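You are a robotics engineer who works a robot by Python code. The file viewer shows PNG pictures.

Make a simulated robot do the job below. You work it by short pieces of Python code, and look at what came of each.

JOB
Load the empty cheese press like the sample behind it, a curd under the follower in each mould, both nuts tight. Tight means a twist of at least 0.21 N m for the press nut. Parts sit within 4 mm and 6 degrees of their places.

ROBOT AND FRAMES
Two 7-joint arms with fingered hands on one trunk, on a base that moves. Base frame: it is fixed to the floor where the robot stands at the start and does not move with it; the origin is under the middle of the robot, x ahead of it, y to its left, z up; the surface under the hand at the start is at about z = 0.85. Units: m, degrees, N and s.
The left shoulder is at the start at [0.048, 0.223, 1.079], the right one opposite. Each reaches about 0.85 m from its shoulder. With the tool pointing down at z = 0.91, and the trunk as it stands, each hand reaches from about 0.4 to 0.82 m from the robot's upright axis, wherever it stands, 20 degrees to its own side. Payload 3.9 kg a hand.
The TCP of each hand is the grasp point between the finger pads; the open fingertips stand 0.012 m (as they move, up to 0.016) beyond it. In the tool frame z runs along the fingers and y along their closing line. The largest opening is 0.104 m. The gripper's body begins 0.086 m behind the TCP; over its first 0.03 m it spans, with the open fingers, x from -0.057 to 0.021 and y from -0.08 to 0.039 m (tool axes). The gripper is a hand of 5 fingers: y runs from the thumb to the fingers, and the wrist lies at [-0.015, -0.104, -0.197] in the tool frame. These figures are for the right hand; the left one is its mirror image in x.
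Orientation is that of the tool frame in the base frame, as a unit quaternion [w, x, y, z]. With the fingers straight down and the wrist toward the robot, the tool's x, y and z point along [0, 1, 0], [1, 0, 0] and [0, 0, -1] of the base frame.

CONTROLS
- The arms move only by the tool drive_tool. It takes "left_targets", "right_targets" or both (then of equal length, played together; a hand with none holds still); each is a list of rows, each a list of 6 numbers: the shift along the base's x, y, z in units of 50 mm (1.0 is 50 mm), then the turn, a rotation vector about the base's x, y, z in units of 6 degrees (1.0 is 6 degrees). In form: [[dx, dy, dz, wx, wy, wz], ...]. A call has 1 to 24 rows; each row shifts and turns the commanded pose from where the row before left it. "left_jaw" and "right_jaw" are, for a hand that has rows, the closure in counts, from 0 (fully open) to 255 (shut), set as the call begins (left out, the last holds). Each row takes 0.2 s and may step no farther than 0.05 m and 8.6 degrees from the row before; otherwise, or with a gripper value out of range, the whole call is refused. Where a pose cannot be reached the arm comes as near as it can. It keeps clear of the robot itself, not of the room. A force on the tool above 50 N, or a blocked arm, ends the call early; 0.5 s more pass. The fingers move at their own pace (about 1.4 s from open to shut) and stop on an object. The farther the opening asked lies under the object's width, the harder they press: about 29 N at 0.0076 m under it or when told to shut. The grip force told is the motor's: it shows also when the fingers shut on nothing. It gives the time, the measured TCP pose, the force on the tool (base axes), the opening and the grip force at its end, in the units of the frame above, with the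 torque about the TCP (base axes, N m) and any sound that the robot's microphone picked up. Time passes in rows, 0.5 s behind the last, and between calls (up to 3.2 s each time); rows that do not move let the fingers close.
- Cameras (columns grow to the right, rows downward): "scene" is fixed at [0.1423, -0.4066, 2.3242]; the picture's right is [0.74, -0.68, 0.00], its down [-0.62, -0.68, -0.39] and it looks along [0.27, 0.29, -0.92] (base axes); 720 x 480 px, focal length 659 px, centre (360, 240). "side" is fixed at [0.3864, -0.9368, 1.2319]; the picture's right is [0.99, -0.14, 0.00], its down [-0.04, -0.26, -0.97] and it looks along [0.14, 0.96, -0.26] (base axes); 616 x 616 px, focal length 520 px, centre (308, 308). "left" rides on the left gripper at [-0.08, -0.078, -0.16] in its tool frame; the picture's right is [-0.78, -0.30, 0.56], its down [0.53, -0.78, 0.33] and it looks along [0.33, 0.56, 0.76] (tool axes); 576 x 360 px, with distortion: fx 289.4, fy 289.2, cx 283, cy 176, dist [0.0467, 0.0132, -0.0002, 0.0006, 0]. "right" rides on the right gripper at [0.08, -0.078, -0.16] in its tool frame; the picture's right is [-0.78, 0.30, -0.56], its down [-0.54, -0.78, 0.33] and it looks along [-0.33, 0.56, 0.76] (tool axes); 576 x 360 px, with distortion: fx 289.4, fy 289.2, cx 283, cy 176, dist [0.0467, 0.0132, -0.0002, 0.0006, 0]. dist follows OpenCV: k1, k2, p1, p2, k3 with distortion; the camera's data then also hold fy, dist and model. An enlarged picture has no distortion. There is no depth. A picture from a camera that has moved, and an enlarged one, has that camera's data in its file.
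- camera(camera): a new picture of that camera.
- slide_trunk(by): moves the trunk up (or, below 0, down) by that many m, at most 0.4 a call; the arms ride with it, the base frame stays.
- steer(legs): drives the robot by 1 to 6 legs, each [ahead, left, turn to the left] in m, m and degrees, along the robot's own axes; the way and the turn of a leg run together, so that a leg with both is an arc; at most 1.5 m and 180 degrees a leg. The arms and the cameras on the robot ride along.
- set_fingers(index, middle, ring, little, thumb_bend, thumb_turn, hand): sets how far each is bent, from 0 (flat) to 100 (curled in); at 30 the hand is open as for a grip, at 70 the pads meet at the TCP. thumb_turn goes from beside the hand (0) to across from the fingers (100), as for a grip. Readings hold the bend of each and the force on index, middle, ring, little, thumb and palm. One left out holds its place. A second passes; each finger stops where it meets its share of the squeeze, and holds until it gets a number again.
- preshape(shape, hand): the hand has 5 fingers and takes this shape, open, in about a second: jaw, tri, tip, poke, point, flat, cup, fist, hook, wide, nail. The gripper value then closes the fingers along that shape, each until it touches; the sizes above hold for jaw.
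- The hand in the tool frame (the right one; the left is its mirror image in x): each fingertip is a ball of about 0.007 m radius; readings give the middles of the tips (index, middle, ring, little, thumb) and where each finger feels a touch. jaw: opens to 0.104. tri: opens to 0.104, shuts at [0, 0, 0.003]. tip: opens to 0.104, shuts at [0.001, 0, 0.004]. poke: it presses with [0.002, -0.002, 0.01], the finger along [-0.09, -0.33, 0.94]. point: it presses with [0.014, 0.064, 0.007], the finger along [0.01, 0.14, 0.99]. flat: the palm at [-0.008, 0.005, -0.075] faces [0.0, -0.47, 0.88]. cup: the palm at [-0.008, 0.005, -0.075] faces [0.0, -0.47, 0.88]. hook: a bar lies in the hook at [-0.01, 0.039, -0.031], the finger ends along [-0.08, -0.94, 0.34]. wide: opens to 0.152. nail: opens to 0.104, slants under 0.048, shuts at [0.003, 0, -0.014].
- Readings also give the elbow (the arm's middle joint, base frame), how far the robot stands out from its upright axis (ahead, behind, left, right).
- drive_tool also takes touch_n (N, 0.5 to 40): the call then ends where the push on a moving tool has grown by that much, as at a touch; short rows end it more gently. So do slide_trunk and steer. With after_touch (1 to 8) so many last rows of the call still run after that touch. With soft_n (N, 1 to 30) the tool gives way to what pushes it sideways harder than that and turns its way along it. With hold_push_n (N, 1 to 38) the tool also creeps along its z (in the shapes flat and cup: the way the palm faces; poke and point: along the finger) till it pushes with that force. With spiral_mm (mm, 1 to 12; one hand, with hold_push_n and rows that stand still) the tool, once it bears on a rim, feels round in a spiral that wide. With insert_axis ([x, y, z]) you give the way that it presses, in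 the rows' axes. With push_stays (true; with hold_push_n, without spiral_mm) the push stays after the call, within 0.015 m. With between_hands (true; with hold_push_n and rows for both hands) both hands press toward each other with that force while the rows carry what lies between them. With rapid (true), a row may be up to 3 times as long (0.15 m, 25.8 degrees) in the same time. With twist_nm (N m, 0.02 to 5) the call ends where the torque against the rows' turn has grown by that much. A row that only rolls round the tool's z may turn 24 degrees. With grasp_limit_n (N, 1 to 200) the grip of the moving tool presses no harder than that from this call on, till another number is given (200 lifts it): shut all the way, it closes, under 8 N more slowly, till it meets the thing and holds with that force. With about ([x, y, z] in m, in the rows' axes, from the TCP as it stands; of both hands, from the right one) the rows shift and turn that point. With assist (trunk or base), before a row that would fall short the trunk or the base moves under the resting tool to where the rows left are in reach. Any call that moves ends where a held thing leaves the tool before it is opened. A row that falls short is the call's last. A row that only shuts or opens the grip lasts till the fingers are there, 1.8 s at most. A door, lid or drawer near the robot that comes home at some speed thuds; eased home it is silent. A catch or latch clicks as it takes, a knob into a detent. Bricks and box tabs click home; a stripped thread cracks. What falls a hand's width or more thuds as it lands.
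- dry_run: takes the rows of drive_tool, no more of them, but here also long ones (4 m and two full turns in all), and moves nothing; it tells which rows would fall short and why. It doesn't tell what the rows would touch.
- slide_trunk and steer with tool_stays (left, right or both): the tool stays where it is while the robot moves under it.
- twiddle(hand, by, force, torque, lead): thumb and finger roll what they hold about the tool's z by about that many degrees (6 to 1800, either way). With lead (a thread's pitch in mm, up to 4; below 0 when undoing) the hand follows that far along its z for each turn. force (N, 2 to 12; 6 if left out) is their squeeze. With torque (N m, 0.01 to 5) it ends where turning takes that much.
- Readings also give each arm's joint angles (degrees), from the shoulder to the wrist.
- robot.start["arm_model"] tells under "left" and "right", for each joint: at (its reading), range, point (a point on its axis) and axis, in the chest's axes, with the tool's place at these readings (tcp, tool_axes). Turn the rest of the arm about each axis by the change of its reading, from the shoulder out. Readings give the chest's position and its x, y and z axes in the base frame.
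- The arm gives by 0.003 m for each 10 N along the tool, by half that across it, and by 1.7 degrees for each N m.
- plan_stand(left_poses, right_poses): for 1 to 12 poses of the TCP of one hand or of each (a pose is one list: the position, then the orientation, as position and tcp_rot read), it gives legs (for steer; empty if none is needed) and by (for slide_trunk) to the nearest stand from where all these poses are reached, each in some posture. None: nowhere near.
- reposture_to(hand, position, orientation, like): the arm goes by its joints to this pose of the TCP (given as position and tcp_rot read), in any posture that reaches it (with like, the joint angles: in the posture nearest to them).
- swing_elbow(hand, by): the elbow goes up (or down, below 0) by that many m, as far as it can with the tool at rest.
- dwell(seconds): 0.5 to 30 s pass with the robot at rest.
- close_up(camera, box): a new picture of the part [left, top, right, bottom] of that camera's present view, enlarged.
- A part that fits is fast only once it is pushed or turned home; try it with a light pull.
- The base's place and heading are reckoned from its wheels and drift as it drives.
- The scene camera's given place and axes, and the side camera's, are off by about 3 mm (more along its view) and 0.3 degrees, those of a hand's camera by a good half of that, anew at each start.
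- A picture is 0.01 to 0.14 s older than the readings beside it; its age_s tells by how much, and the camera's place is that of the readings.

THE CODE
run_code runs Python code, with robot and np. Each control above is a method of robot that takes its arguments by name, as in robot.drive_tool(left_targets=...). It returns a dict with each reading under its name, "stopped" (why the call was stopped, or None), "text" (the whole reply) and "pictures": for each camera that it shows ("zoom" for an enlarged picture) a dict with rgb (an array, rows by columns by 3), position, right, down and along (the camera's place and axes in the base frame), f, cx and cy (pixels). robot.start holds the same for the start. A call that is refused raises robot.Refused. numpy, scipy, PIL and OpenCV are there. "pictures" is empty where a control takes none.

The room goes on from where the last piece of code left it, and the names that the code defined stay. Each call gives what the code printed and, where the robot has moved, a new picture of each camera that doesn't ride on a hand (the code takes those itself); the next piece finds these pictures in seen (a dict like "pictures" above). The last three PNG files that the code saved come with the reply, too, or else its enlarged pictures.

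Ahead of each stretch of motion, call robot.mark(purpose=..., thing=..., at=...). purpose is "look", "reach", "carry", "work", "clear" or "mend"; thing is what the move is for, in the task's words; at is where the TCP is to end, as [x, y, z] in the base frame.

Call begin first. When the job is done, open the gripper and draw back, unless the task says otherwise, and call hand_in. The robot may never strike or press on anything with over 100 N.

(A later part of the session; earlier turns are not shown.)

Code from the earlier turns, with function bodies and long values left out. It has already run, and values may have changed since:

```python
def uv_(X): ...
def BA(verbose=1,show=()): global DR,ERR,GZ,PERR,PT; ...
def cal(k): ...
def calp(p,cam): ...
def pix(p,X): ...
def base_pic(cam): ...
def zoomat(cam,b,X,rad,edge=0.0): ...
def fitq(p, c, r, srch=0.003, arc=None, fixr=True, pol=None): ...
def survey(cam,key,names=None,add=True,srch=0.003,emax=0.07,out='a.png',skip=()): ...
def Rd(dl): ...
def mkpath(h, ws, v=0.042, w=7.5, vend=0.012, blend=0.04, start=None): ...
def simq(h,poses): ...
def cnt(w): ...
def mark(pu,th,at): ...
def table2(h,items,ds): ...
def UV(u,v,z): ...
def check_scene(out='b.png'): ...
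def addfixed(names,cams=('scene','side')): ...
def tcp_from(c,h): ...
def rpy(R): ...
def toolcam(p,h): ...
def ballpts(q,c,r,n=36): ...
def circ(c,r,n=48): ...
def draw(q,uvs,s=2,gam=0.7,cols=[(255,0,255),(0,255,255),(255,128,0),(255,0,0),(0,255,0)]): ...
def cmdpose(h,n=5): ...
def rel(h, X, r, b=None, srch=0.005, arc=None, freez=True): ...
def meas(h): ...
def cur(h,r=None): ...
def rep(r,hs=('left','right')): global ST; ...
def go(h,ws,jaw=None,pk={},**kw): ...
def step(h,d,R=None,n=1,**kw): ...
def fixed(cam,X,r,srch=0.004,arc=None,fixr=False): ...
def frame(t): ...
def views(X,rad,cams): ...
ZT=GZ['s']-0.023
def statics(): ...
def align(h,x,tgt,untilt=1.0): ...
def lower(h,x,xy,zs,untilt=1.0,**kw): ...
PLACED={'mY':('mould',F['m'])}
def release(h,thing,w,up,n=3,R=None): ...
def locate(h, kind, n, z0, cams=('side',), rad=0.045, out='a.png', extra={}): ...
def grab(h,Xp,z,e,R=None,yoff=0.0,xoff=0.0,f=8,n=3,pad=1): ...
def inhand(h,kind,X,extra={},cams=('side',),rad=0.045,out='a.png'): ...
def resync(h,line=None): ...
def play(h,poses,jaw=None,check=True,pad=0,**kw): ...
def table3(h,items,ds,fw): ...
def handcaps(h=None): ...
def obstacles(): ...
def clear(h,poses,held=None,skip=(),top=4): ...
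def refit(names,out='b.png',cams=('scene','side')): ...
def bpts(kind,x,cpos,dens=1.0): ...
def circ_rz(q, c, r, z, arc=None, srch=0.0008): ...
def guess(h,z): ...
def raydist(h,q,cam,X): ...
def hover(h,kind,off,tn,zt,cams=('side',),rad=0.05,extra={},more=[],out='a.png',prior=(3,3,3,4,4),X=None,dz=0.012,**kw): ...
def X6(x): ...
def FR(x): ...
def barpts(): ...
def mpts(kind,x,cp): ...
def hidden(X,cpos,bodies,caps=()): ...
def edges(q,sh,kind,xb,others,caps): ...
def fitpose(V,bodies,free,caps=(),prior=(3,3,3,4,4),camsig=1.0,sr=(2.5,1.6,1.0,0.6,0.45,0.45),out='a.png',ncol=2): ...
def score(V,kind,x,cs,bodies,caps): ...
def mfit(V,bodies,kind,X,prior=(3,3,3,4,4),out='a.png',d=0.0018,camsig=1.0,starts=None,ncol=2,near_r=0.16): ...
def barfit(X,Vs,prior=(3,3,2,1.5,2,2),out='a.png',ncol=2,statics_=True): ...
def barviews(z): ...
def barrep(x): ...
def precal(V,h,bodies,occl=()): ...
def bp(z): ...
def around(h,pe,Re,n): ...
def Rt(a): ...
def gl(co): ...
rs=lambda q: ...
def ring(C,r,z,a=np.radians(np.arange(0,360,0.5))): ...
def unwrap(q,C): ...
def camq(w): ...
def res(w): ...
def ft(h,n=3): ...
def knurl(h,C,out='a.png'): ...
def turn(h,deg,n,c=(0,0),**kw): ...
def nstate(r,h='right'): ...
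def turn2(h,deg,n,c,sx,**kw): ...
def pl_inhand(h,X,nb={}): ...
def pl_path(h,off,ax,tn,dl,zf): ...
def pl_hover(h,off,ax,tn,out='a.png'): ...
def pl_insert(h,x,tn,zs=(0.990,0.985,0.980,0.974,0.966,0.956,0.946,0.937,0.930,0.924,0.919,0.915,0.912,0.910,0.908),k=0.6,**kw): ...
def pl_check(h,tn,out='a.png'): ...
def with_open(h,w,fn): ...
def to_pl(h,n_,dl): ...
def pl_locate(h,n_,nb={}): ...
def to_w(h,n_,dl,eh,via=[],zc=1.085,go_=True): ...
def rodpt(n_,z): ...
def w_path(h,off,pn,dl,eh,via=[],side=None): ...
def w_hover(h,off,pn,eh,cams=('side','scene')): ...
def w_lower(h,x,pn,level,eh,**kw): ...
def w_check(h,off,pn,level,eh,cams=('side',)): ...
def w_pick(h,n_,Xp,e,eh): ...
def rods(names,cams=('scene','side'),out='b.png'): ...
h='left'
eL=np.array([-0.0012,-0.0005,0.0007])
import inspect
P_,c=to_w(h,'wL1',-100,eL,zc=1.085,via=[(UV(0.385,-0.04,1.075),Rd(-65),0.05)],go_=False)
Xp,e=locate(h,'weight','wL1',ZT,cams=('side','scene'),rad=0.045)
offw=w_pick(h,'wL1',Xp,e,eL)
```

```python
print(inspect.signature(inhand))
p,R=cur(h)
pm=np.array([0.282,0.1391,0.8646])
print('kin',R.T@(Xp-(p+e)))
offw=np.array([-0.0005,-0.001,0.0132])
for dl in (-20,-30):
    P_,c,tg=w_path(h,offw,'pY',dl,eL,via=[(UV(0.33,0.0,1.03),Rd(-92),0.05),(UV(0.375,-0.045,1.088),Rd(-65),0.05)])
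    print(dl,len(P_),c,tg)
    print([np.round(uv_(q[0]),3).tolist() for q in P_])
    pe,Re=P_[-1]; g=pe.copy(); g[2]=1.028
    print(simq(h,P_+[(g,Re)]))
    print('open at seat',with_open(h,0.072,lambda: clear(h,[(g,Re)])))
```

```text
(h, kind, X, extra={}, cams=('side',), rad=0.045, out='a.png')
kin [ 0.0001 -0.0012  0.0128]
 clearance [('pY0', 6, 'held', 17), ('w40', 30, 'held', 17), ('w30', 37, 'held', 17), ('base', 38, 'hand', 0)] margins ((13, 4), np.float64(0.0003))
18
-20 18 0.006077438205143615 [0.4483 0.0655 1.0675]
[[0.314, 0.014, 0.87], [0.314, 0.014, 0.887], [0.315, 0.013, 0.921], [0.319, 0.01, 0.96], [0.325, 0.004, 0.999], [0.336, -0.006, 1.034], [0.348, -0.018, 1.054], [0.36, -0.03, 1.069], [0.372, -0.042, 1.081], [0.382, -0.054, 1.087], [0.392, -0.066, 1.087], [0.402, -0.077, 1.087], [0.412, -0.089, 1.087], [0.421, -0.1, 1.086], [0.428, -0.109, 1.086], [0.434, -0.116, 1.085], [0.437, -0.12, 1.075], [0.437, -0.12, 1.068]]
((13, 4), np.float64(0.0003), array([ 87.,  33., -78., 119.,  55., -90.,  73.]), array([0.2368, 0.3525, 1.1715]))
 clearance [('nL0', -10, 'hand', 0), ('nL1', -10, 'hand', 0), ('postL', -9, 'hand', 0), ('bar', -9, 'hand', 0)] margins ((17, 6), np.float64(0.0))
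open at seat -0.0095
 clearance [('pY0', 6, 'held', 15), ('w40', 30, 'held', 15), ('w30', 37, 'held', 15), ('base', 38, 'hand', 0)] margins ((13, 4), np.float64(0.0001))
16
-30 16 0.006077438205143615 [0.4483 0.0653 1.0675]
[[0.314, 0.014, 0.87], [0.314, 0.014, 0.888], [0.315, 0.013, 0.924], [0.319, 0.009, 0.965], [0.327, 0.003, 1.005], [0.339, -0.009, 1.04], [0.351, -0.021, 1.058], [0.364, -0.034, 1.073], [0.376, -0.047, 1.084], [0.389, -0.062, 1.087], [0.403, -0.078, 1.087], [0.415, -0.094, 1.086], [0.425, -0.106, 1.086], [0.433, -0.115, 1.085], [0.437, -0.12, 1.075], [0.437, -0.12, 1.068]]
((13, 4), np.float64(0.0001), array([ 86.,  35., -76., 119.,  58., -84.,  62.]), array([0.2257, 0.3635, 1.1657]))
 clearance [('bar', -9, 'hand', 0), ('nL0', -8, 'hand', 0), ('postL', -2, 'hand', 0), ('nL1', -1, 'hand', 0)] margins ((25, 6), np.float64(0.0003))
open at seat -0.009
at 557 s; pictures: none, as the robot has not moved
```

```python
offw=np.array([0.0,-0.0011,0.013])
P_,c,tg=w_path(h,offw,'pY',-25,eL,via=[(UV(0.33,0.0,1.03),Rd(-92),0.05),(UV(0.375,-0.045,1.088),Rd(-65),0.05)])
pe,Re=P_[-1]; g=pe.copy(); g[2]=1.028
cc=with_open(h,0.072,lambda: clear(h,P_+[(g,Re)],top=6))
print(c,cc)
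assert c>0.004 and cc>0.004
mark('carry','weight',g)
r=play(h,P_)
x=w_hover(h,offw,'pY',eL)
```

```text
clearance [('pY0', 6, 'held', 16), ('w40', 29, 'held', 16), ('w30', 37, 'held', 16), ('base', 38, 'hand', 0)] margins ((13, 4), np.float64(0.0001))
17
 clearance [('w50', 8, 'hand', 17), ('pY0', 18, 'hand', 17), ('pY1', 23, 'hand', 17), ('w40', 32, 'hand', 17), ('w30', 32, 'hand', 17), ('w10', 33, 'hand', 17)] margins ((13, 4), np.float64(0.0001))
0.006077438205143615 0.007701824447146741
17 rows t 560.9 stopped: None
 left p [0.4489 0.0653 1.0673] -cmd [0.5 0.4 0. ] rpy [  0.16   0.   -25.47] F [0.0, -0.4, -2.2] T [0.02, 0.01, -0.03] w 0.0463 g 13.2 [6.0, 7.5, 0.1, 0.0, 13.0, 0.0] 
   q [91.1, 33.3, -74.5, 118.7, 62.2, -89.7, 66.5] tips [[-0.0087, 0.029, 0.0038], [0.009, 0.0294, 0.0043], [-0.0003, -0.0339, 0.0028]]
 scores [1.24, 1.24, 1.23, 1.23, 1.23, 1.23, 1.23, 1.02, 0.8]
 fit p [0.446  0.0652 1.0535] rot [-0.16  0.38 -0.  ] sd [0.05 0.05 0.03 0.08 0.12 0.  ]
 cam shift {'left': array([-1.93,  0.32,  0.75])}
 weight - rod top [-0.02  0.88  4.54] in tool [ 0.6 -1.7 14.6] e [-0.8 -0.3  0.8]
at 561 s; pictures: scene, side, a.png
```

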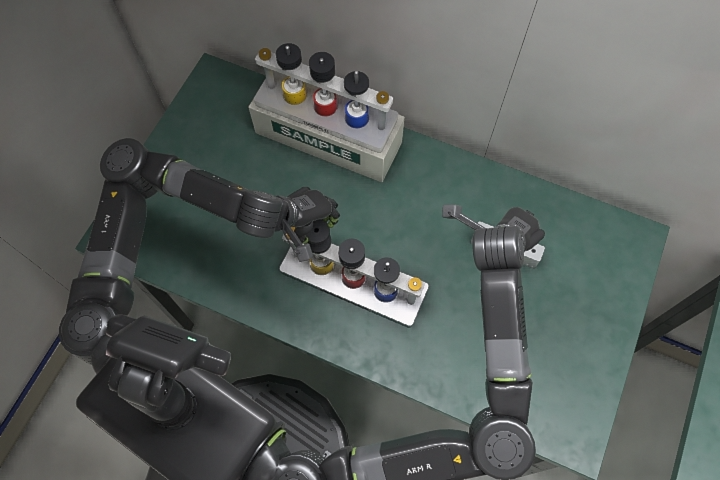

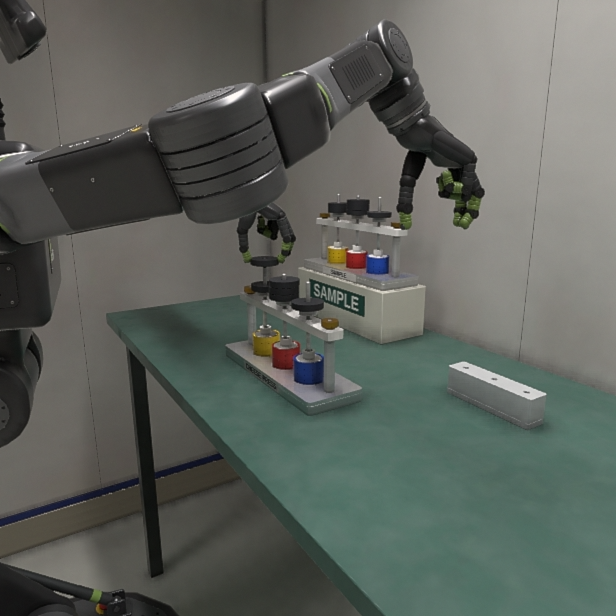

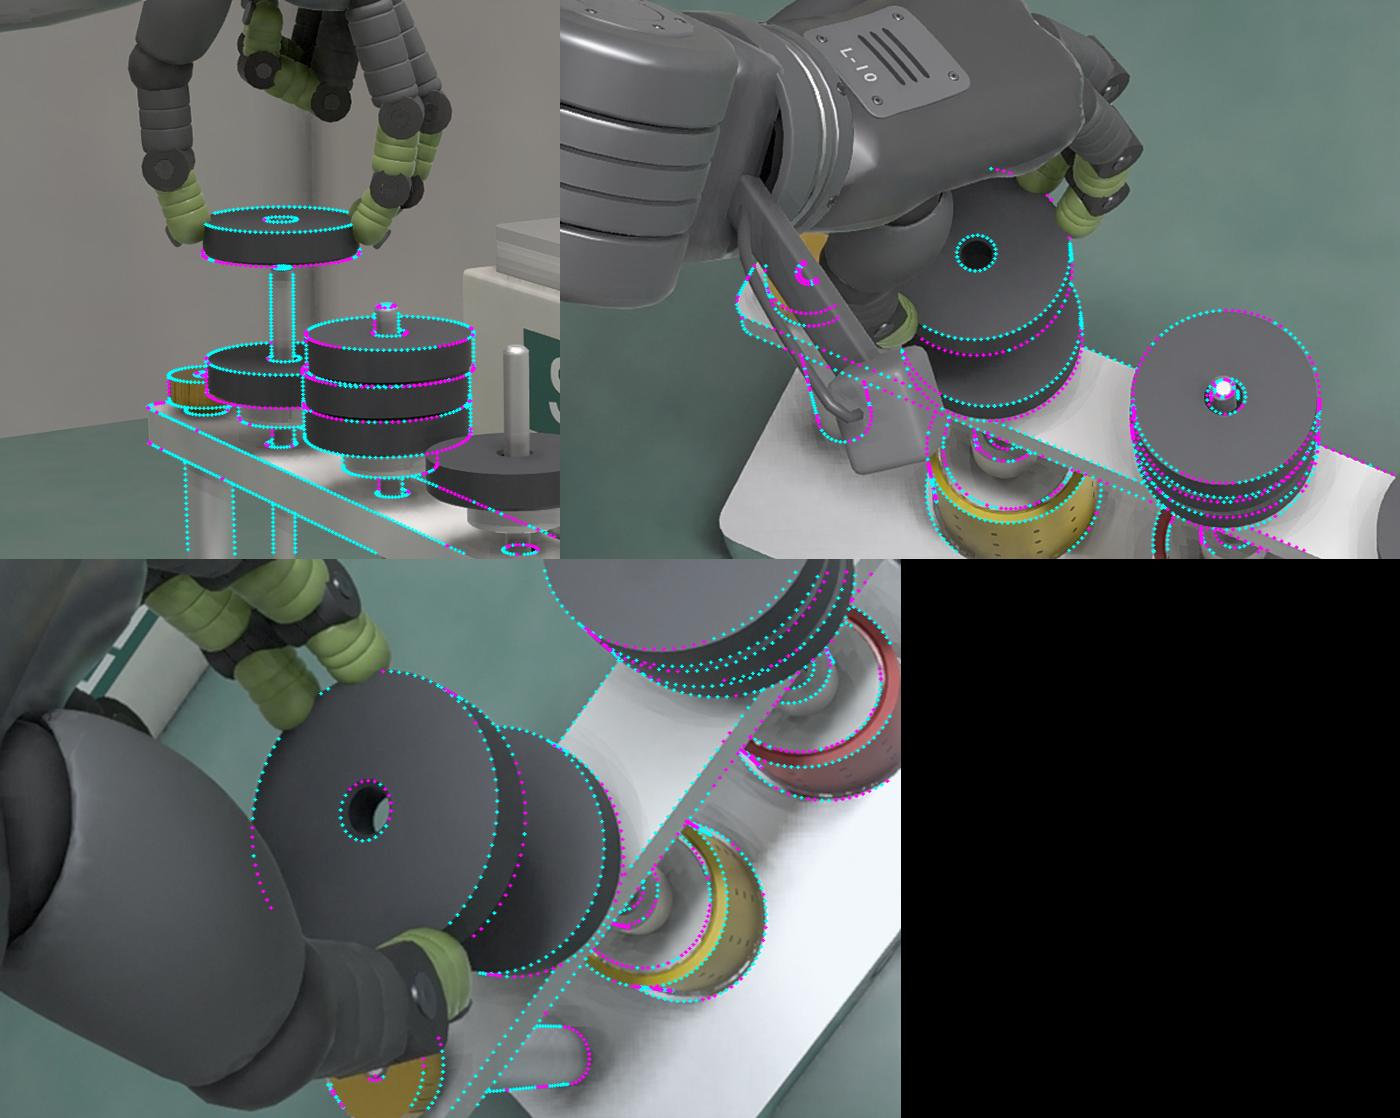

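```python
offw=np.array([0.0006,-0.0017,0.0146])
r=w_lower(h,x,'pY',1,eL)
x=w_check(h,offw,'pY',1,eL,cams=('side','scene'))
PLACED['w6']=('weight',x)
print(x)
```

```text
10 rows t 563.9 stopped: stopped in row 10 (left hand): the force on the tool changed by as much as was asked; the commanded pose now lies on the row's line, as far along as the tool got
  > stopped in row 10 (left hand): the force on the tool changed by as much as was asked; the commanded pose now lies on the row's line, as far along as the tool got
 left p [0.449  0.0635 1.0274] -cmd [ 1.1 -0.3  2.3] rpy [  0.16   0.   -25.47] F [0.4, -0.5, -1.8] T [-0.03, 0.02, -0.01] w 0.0463 g 13.3 [6.0, 7.6, 0.1, 0.0, 13.4, 0.1] 
   q [86.7, 33.7, -77.2, 119.9, 56.8, -87.3, 67.8] tips [[-0.0087, 0.029, 0.0038], [0.009, 0.0294, 0.0043], [-0.0003, -0.0339, 0.0028]]
  resync on line left dry [0.4475 0.0633 1.0276] -> [0.4479 0.0638 1.0276]
 scores [1.32, 1.32, 1.31, 1.31, 1.31, 1.31, 1.31, 1.31, 0.8]
 fit p [0.446  0.0636 1.0153] rot [-0.08  0.47 -0.  ] sd [0.04 0.04 0.04 0.09 0.13 0.  ]
 cam shift {'left': array([-1.09,  1.23, -0.95])}
 weight - seat [ 0.48 -0.61 -0.01]
[ 0.446   0.0636  1.0153 -0.0014  0.0082 -0.    ]
at 564 s; pictures: scene, side, a.png
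```

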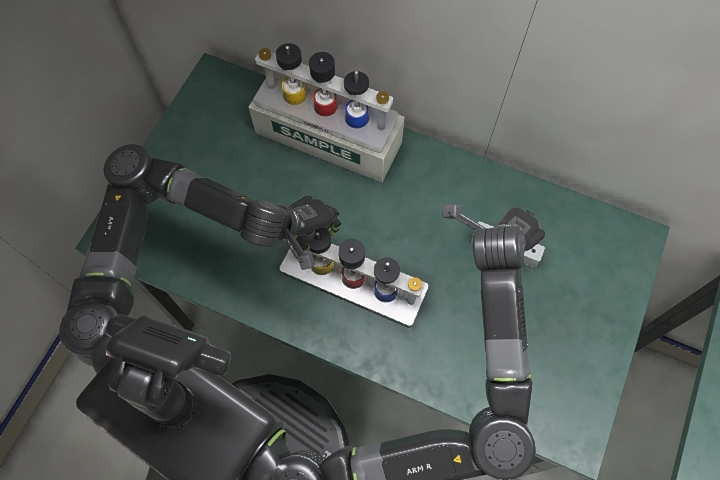

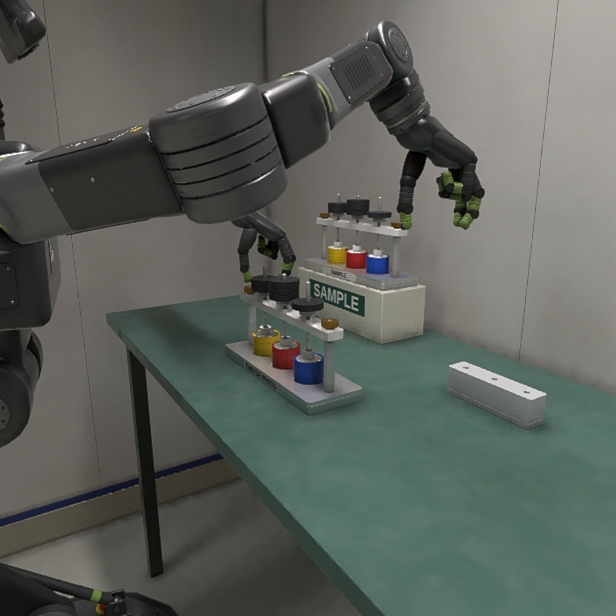

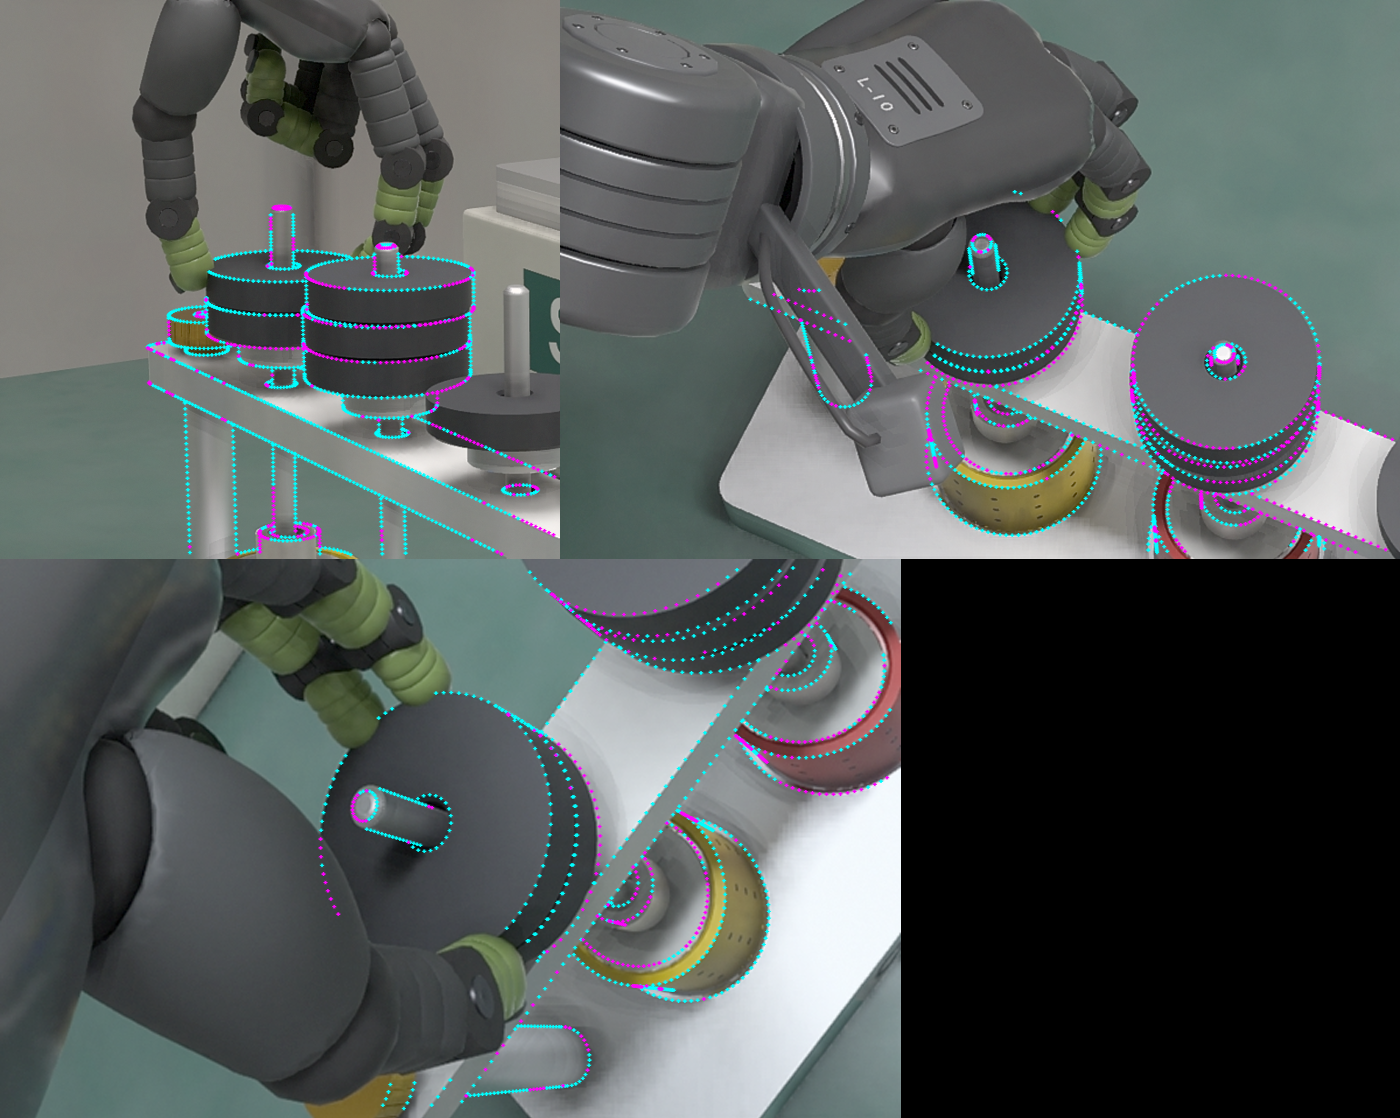

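```python
p,R=cur(h)
endp=UV(0.45,0.08,1.14)
ws=[(p+np.array([0,0,0.075]),R,0.03),(endp,Rd(-35),0.0)]
try:
    P_=mkpath(h,ws)
except Exception as ex:
    print('ERR',ex); raise
P_=[(p,R)]+list(P_)
print([np.round(uv_(q[0]),3).tolist() for q in P_])
cc=with_open(h,0.072,lambda: clear(h,P_,top=6))
print(cc, simq(h,P_))
```

```text
[[0.436, -0.121, 1.028], [0.436, -0.121, 1.044], [0.436, -0.121, 1.077], [0.438, -0.099, 1.106], [0.44, -0.061, 1.114], [0.443, -0.023, 1.121], [0.445, 0.015, 1.128], [0.448, 0.047, 1.134], [0.449, 0.069, 1.138], [0.45, 0.08, 1.14]]
 clearance [('w60', 5, 'hand', 0), ('w50', 8, 'hand', 0), ('pY0', 22, 'hand', 0), ('pY1', 23, 'hand', 0), ('w40', 30, 'hand', 1), ('w30', 31, 'hand', 0)] margins ((23, 4), np.float64(0.0002))
0.005038355507940578 ((23, 4), np.float64(0.0002), array([ 91.,  68., -60., 119.,  88., -83.,  27.]), array([0.0645, 0.451 , 1.2   ]))
at 564 s; pictures: none, as the robot has not moved
```

```python
mark('clear','weight',endp)
r=play(h,P_,jaw=cnt(0.072))
from PIL import Image
def cu(cam,box):
    z=robot.close_up(camera=cam,box=box)['pictures']['zoom']
    return z
z1=cu('side',[215,255,375,415]); z2=cu('side',[285,180,425,320])
z3=cu('scene',[270,215,440,335]); z4=cu('scene',[240,30,410,150])
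def cat(zs,hh):
    ims=[Image.fromarray(z['rgb']) for z in zs]
    ims=[i.resize((int(i.width*hh/i.height),hh),Image.LANCZOS) for i in ims]
    W=sum(i.width for i in ims); o=Image.new('RGB',(W,hh)); xx=0
    for i in ims: o.paste(i,(xx,0)); xx+=i.width
    return o
cat([z1,z2],750).save('a.png'); cat([z3,z4],560).save('b.png')
```

```text
10 rows t 567.8 stopped: None
 left p [0.3802 0.2517 1.1401] -cmd [-0.1 -1.8  0.1] rpy [  0.07   0.09 -35.38] F [0.3, 0.5, -0.1] T [0.0, 0.02, -0.02] w 0.0736 g 0.2 [0.1, 0.0, 0.1, 0.0, 0.1, 0.0] 
   q [91.2, 67.2, -59.1, 119.0, 88.0, -83.8, 26.7] tips [[-0.009, 0.043, 0.0039], [0.0087, 0.0431, 0.0042], [0.0, -0.0444, 0.0027]]
at 568 s; pictures: scene, side, a.png, b.png
```

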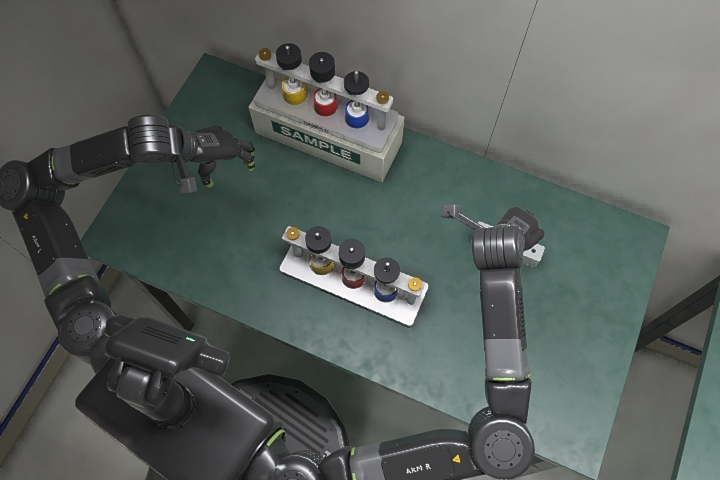

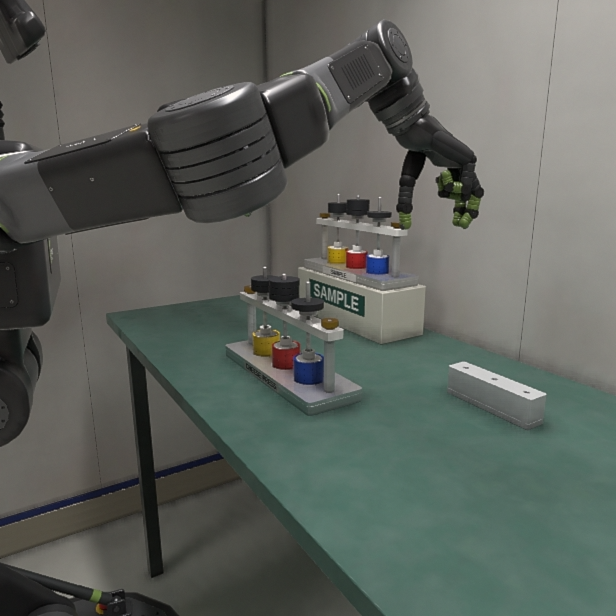

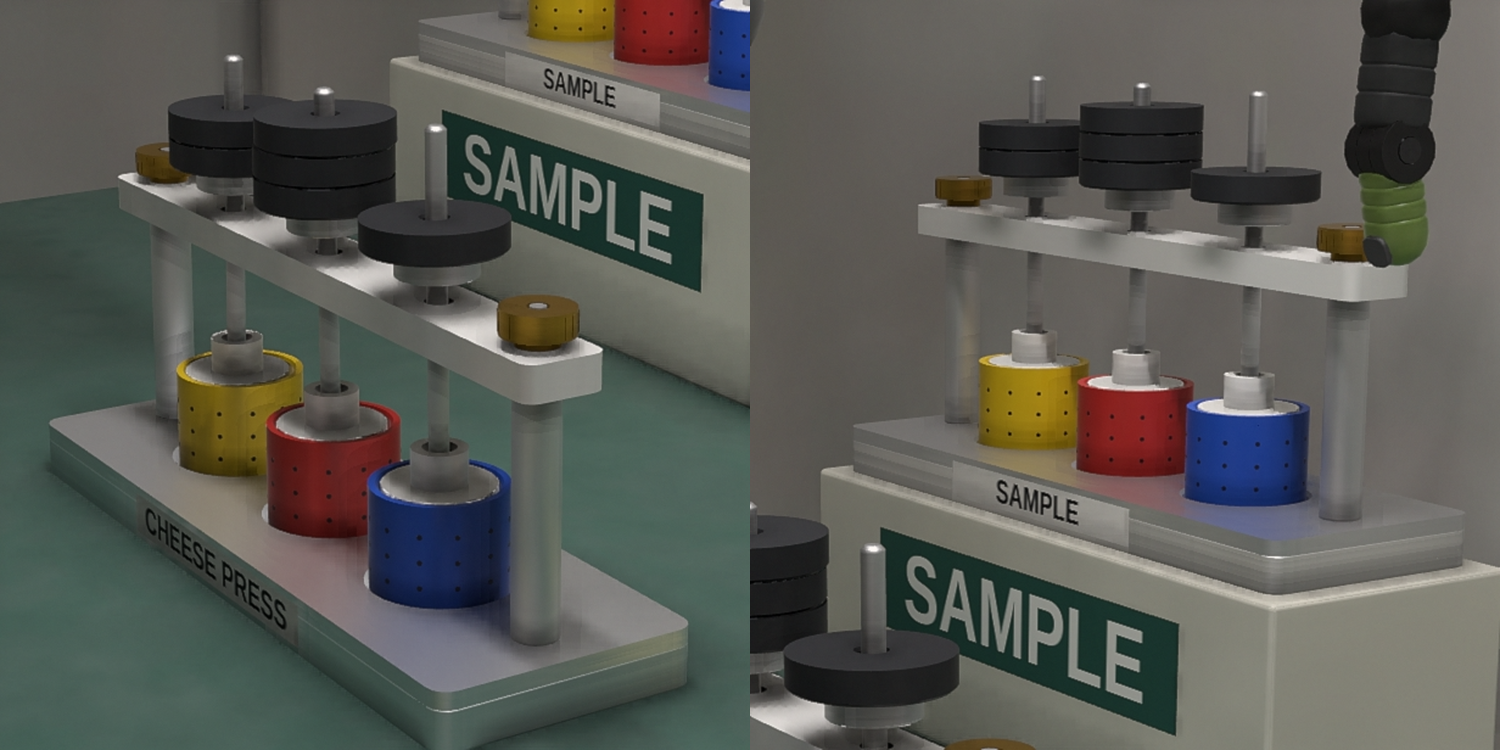

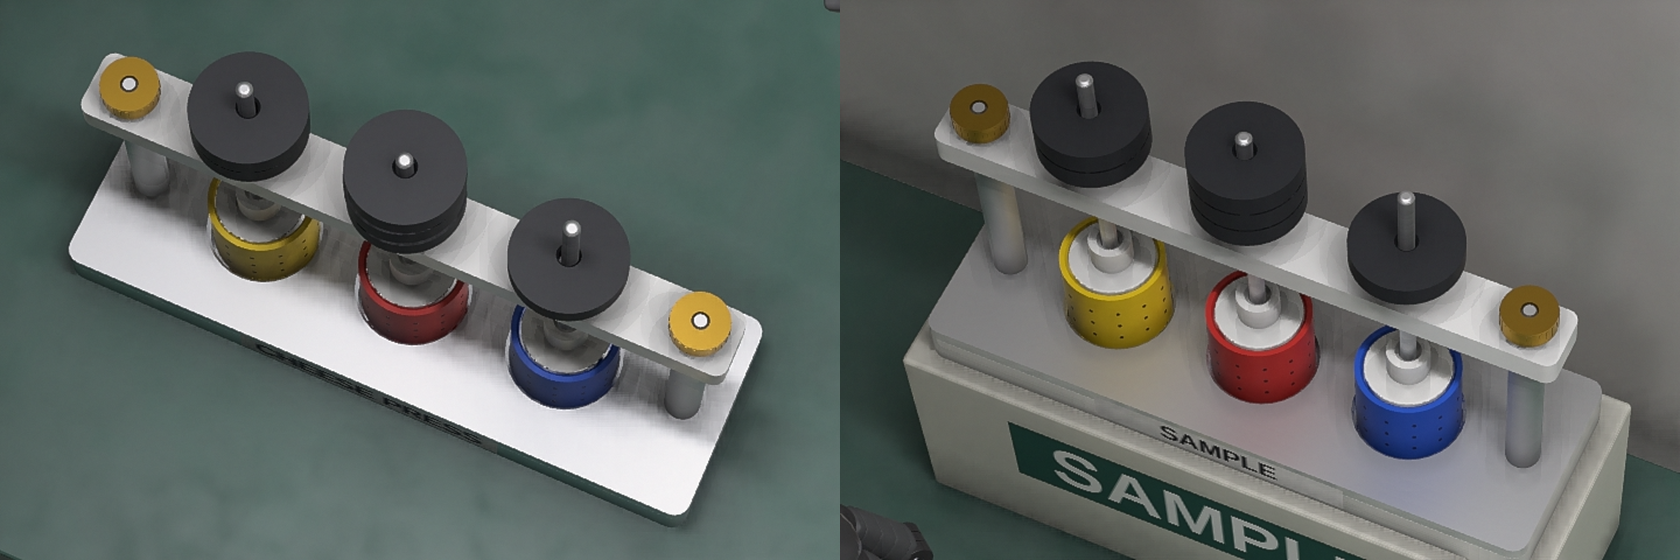

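```python
rods(['pY','pR','pB'])
print({k:(v[0],np.round(v[1],4).tolist()) for k,v in PLACED.items()})
s0=robot.start['pictures']
a=Image.fromarray(s0['scene']['rgb']); b=Image.fromarray(robot.camera(camera='scene')['pictures']['scene']['rgb'])
o=Image.new('RGB',(1440,480)); o.paste(a,(0,0)); o.paste(b,(720,0)); o.save('a.png')
a=Image.fromarray(s0['side']['rgb']); b=Image.fromarray(robot.camera(camera='side')['pictures']['side']['rgb'])
o=Image.new('RGB',(1232,616)); o.paste(a,(0,0)); o.paste(b,(616,0)); o.save('c.png')
```

```text
fit pY [0.4442 0.0642 0.9107] rot [ 0.02  0.67 -0.  ] sd [0.06 0.79 0.05 0.35 0.03 0.  ]
 fit pR [ 0.4772 -0.0101  0.911 ] rot [ 0.71 -0.52  0.  ] sd [0.09 0.9  0.04 0.38 0.05 0.  ]
 fit pB [ 0.5099 -0.0863  0.9108] rot [-0.65 -0.38 -0.  ] sd [0.08 0.45 0.04 0.21 0.04 0.  ]
 fit w1 [ 0.4758 -0.011   1.0048] rot [ 2.31 -0.8  -0.  ] sd [0.03 0.03 0.07 0.18 0.1  0.  ]
 fit w2 [ 0.5084 -0.0855  1.0033] rot [-0.79 -0.44 -0.  ] sd [0.03 0.03 0.02 0.05 0.06 0.  ]
 fit w3 [ 0.4755 -0.011   1.0149] rot [-1.71  0.32 -0.  ] sd [0.03 0.06 0.06 0.17 0.09 0.  ]
 fit w4 [ 0.4764 -0.0107  1.0271] rot [-0.3  -0.44  0.  ] sd [0.02 0.03 0.02 0.05 0.06 0.  ]
 fit w5 [0.4461 0.0641 1.0049] rot [ 3.11 -0.06 -0.  ] sd [0.04 0.04 0.14 0.27 0.21 0.  ]
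 fit w6 [0.4459 0.0634 1.0151] rot [-0.08  0.58 -0.  ] sd [0.03 0.03 0.03 0.06 0.08 0.  ]
 top pY [0.4458 0.0641 1.049 ]
 top pR [ 0.476  -0.0119  1.049 ]
 top pB [ 0.509  -0.0848  1.049 ]
{'mY': ('mould_in', [0.4456, 0.0629, 0.8677, 0.0014, -0.0016]), 'mB': ('mould_in', [0.5098, -0.0872, 0.8678, 0.0021, 0.0004]), 'mR': ('mould_in', [0.478, -0.0123, 0.8677, -0.0013, -0.0029]), 'fB': ('foll_in', [0.5097, -0.0868, 0.9037, 0.0099, -0.003]), 'fY': ('foll_in', [0.4459, 0.0627, 0.9037, 0.0082, -0.0036]), 'fR': ('foll_in', [0.4776, -0.0122, 0.9037, 0.0105, -0.0041]), 'bar': ('bar', [0.4772, -0.0109, 0.9696, 0.0008, -0.0068, 0.0002]), 'nL': ('nut', [0.4196, 0.121, 0.9835, 0.0, 0.0, 0.0]), 'nR': ('nut', [0.5358, -0.1444, 0.9835, 0.0, 0.0, 0.0]), 'pY': ('plungerF', [0.4442, 0.0642, 0.9107, 0.0004, 0.0117, -0.0]), 'pR': ('plungerF', [0.4772, -0.0101, 0.911, 0.0124, -0.009, 0.0]), 'pB': ('plungerF', [0.5099, -0.0863, 0.9108, -0.0114, -0.0066, -0.0]), 'w1': ('weight', [0.4758, -0.011, 1.0048, 0.0404, -0.014, -0.0]), 'w2': ('weight', [0.5084, -0.0855, 1.0033, -0.0139, -0.0077, -0.0]), 'w3': ('weight', [0.4755, -0.011, 1.0149, -0.0298, 0.0056, -0.0]), 'w4': ('weight', [0.4764, -0.0107, 1.0271, -0.0053, -0.0077, 0.0]), 'w5': ('weight', [0.4461, 0.0641, 1.0049, 0.0543, -0.0011, -0.0]), 'w6': ('weight', [0.4459, 0.0634, 1.0151, -0.0014, 0.0101, -0.0])}
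at 568 s; pictures: b.png, a.png, c.png
```

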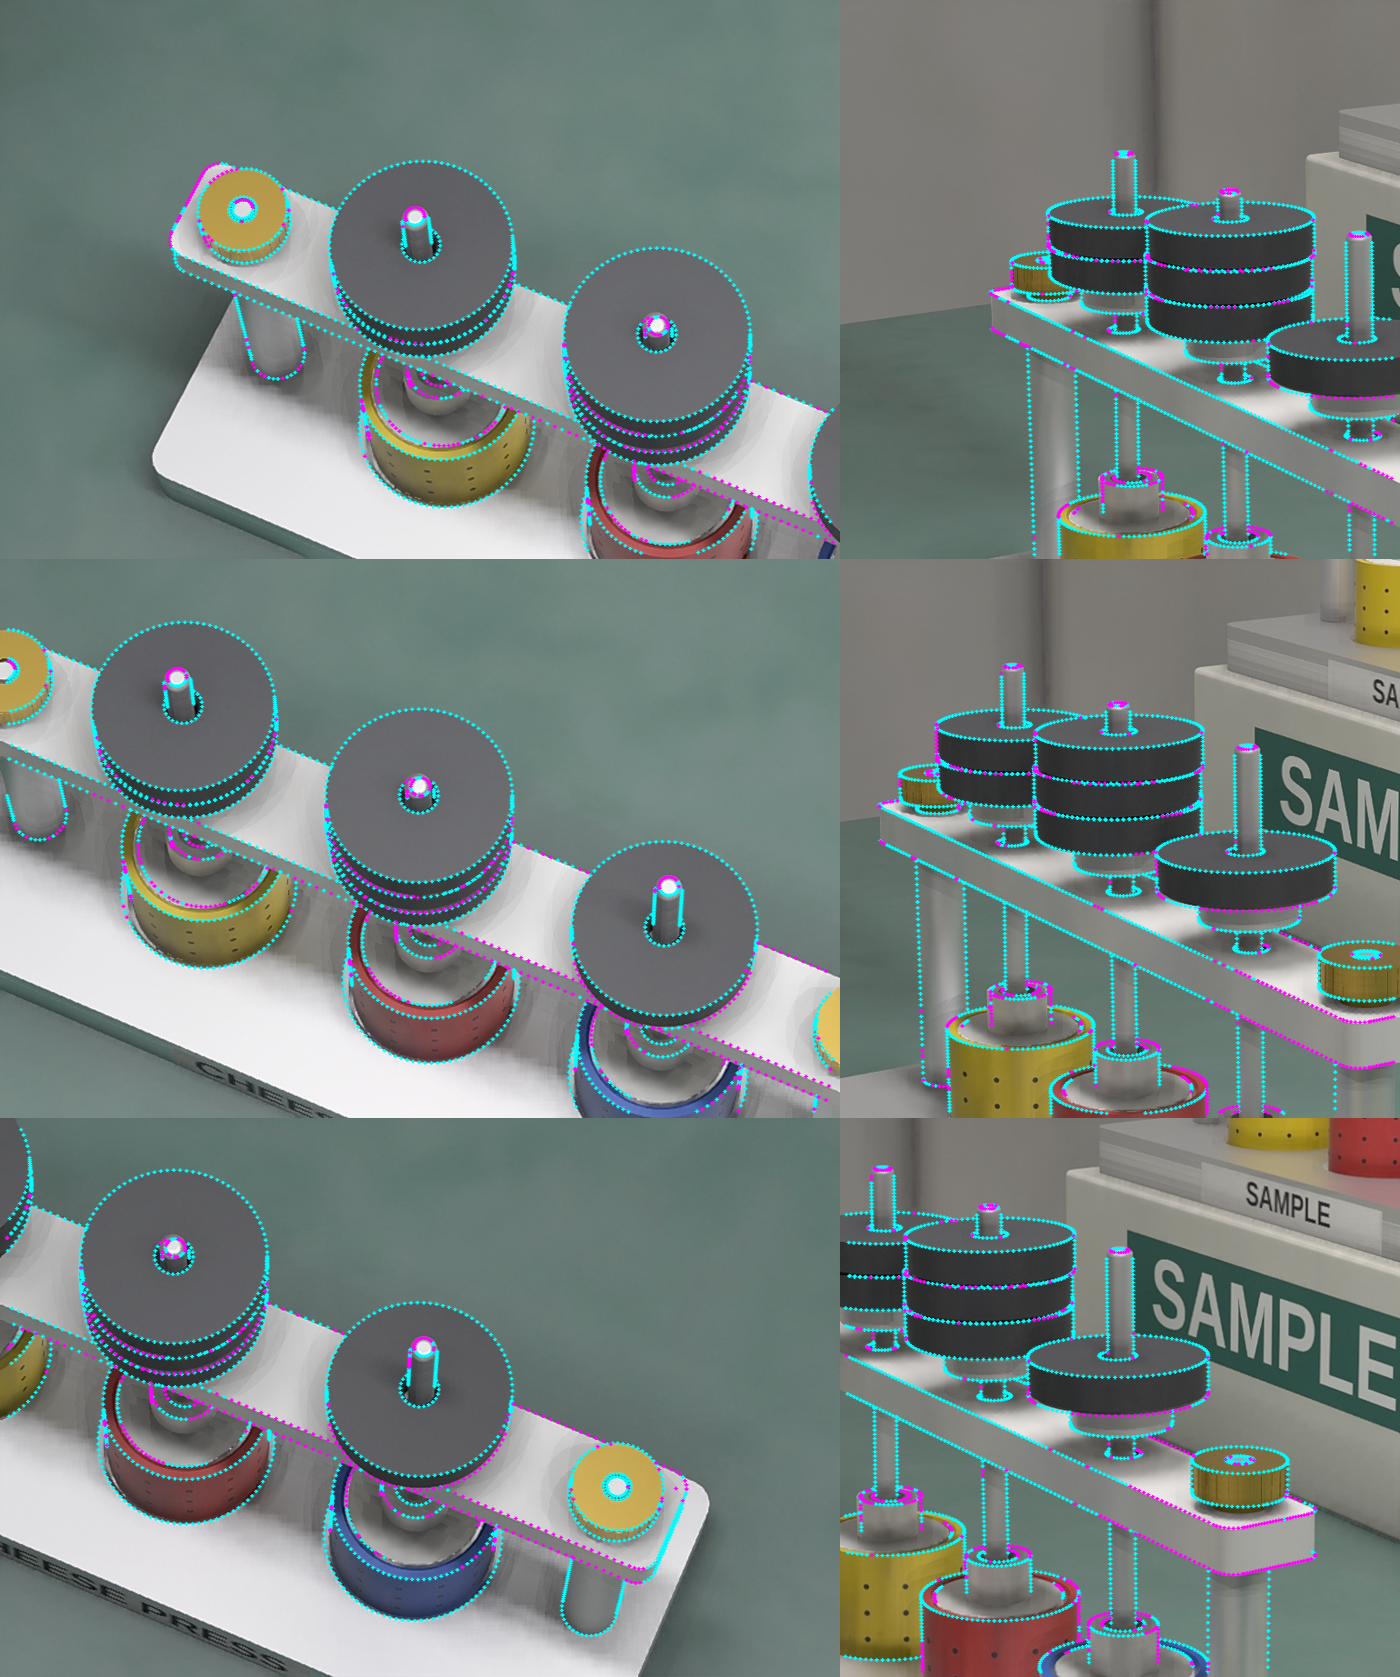

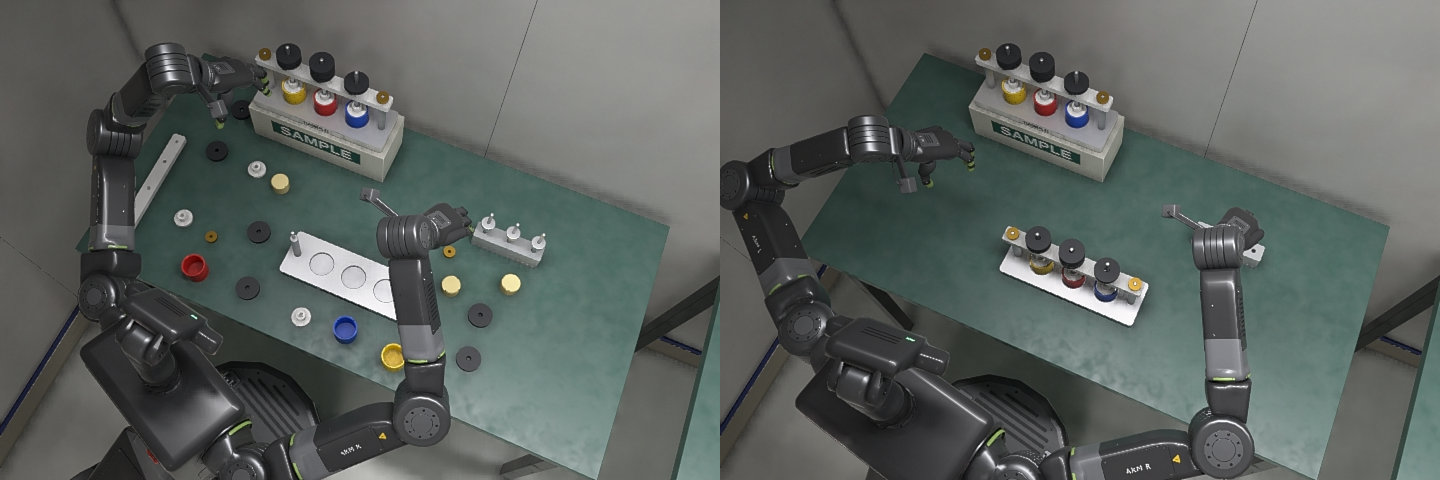

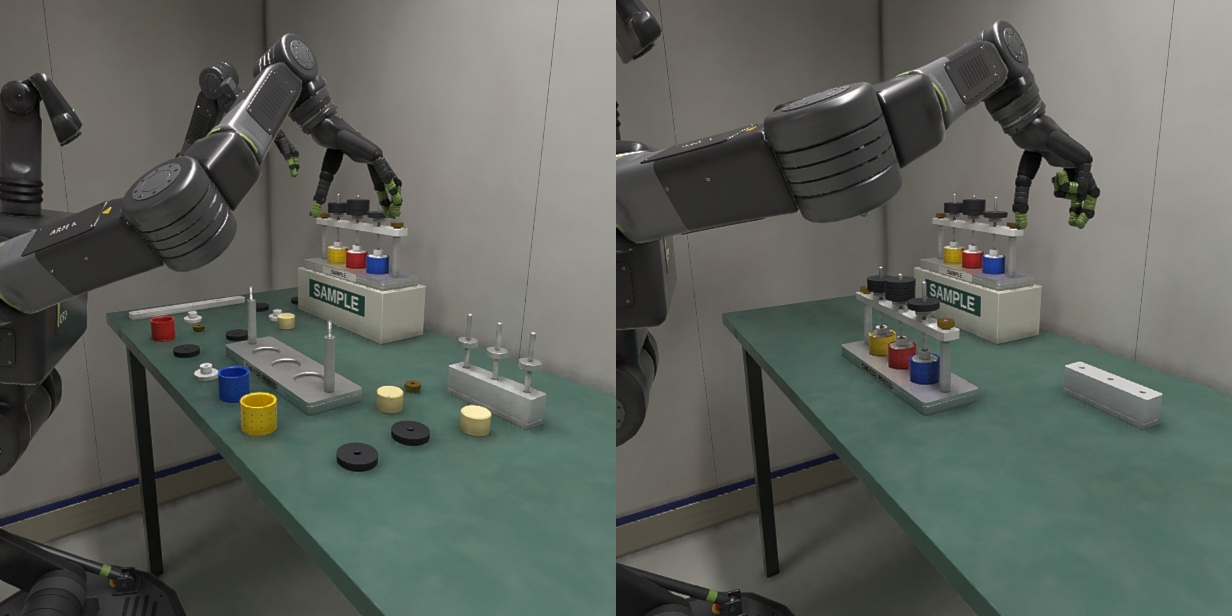

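```python
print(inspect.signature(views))
xb0=np.array(PLACED['bar'][1]).copy()
print('old'); barrep(xb0)
CL=np.array([0.4196,0.121,0.98]); CR=np.array([0.5358,-0.1444,0.98])
try:
    Vs=views(CL,cams=('side','scene'),rad=0.04)+views(CR,cams=('side','scene'),rad=0.04)
except Exception as ex:
    print(ex); raise
sv=PLACED.pop('bar')
try:
    xb=barfit(xb0,Vs)
finally:
    PLACED['bar']=sv
print(xb); 
barrep(xb)
```

```text
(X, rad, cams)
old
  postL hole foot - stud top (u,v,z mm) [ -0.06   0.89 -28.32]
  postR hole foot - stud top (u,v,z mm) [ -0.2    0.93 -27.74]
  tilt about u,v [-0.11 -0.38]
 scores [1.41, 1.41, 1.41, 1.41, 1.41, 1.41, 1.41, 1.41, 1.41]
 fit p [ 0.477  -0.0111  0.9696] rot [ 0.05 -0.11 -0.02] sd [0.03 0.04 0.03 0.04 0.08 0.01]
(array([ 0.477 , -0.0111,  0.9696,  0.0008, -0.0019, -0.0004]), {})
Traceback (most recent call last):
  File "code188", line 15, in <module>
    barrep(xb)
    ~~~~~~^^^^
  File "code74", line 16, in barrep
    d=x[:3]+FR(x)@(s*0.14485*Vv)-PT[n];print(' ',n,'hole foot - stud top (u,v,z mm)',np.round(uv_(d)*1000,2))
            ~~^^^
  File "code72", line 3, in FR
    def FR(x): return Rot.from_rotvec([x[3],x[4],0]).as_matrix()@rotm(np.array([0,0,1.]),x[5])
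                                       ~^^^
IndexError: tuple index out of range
at 568 s; pictures: a.png
```

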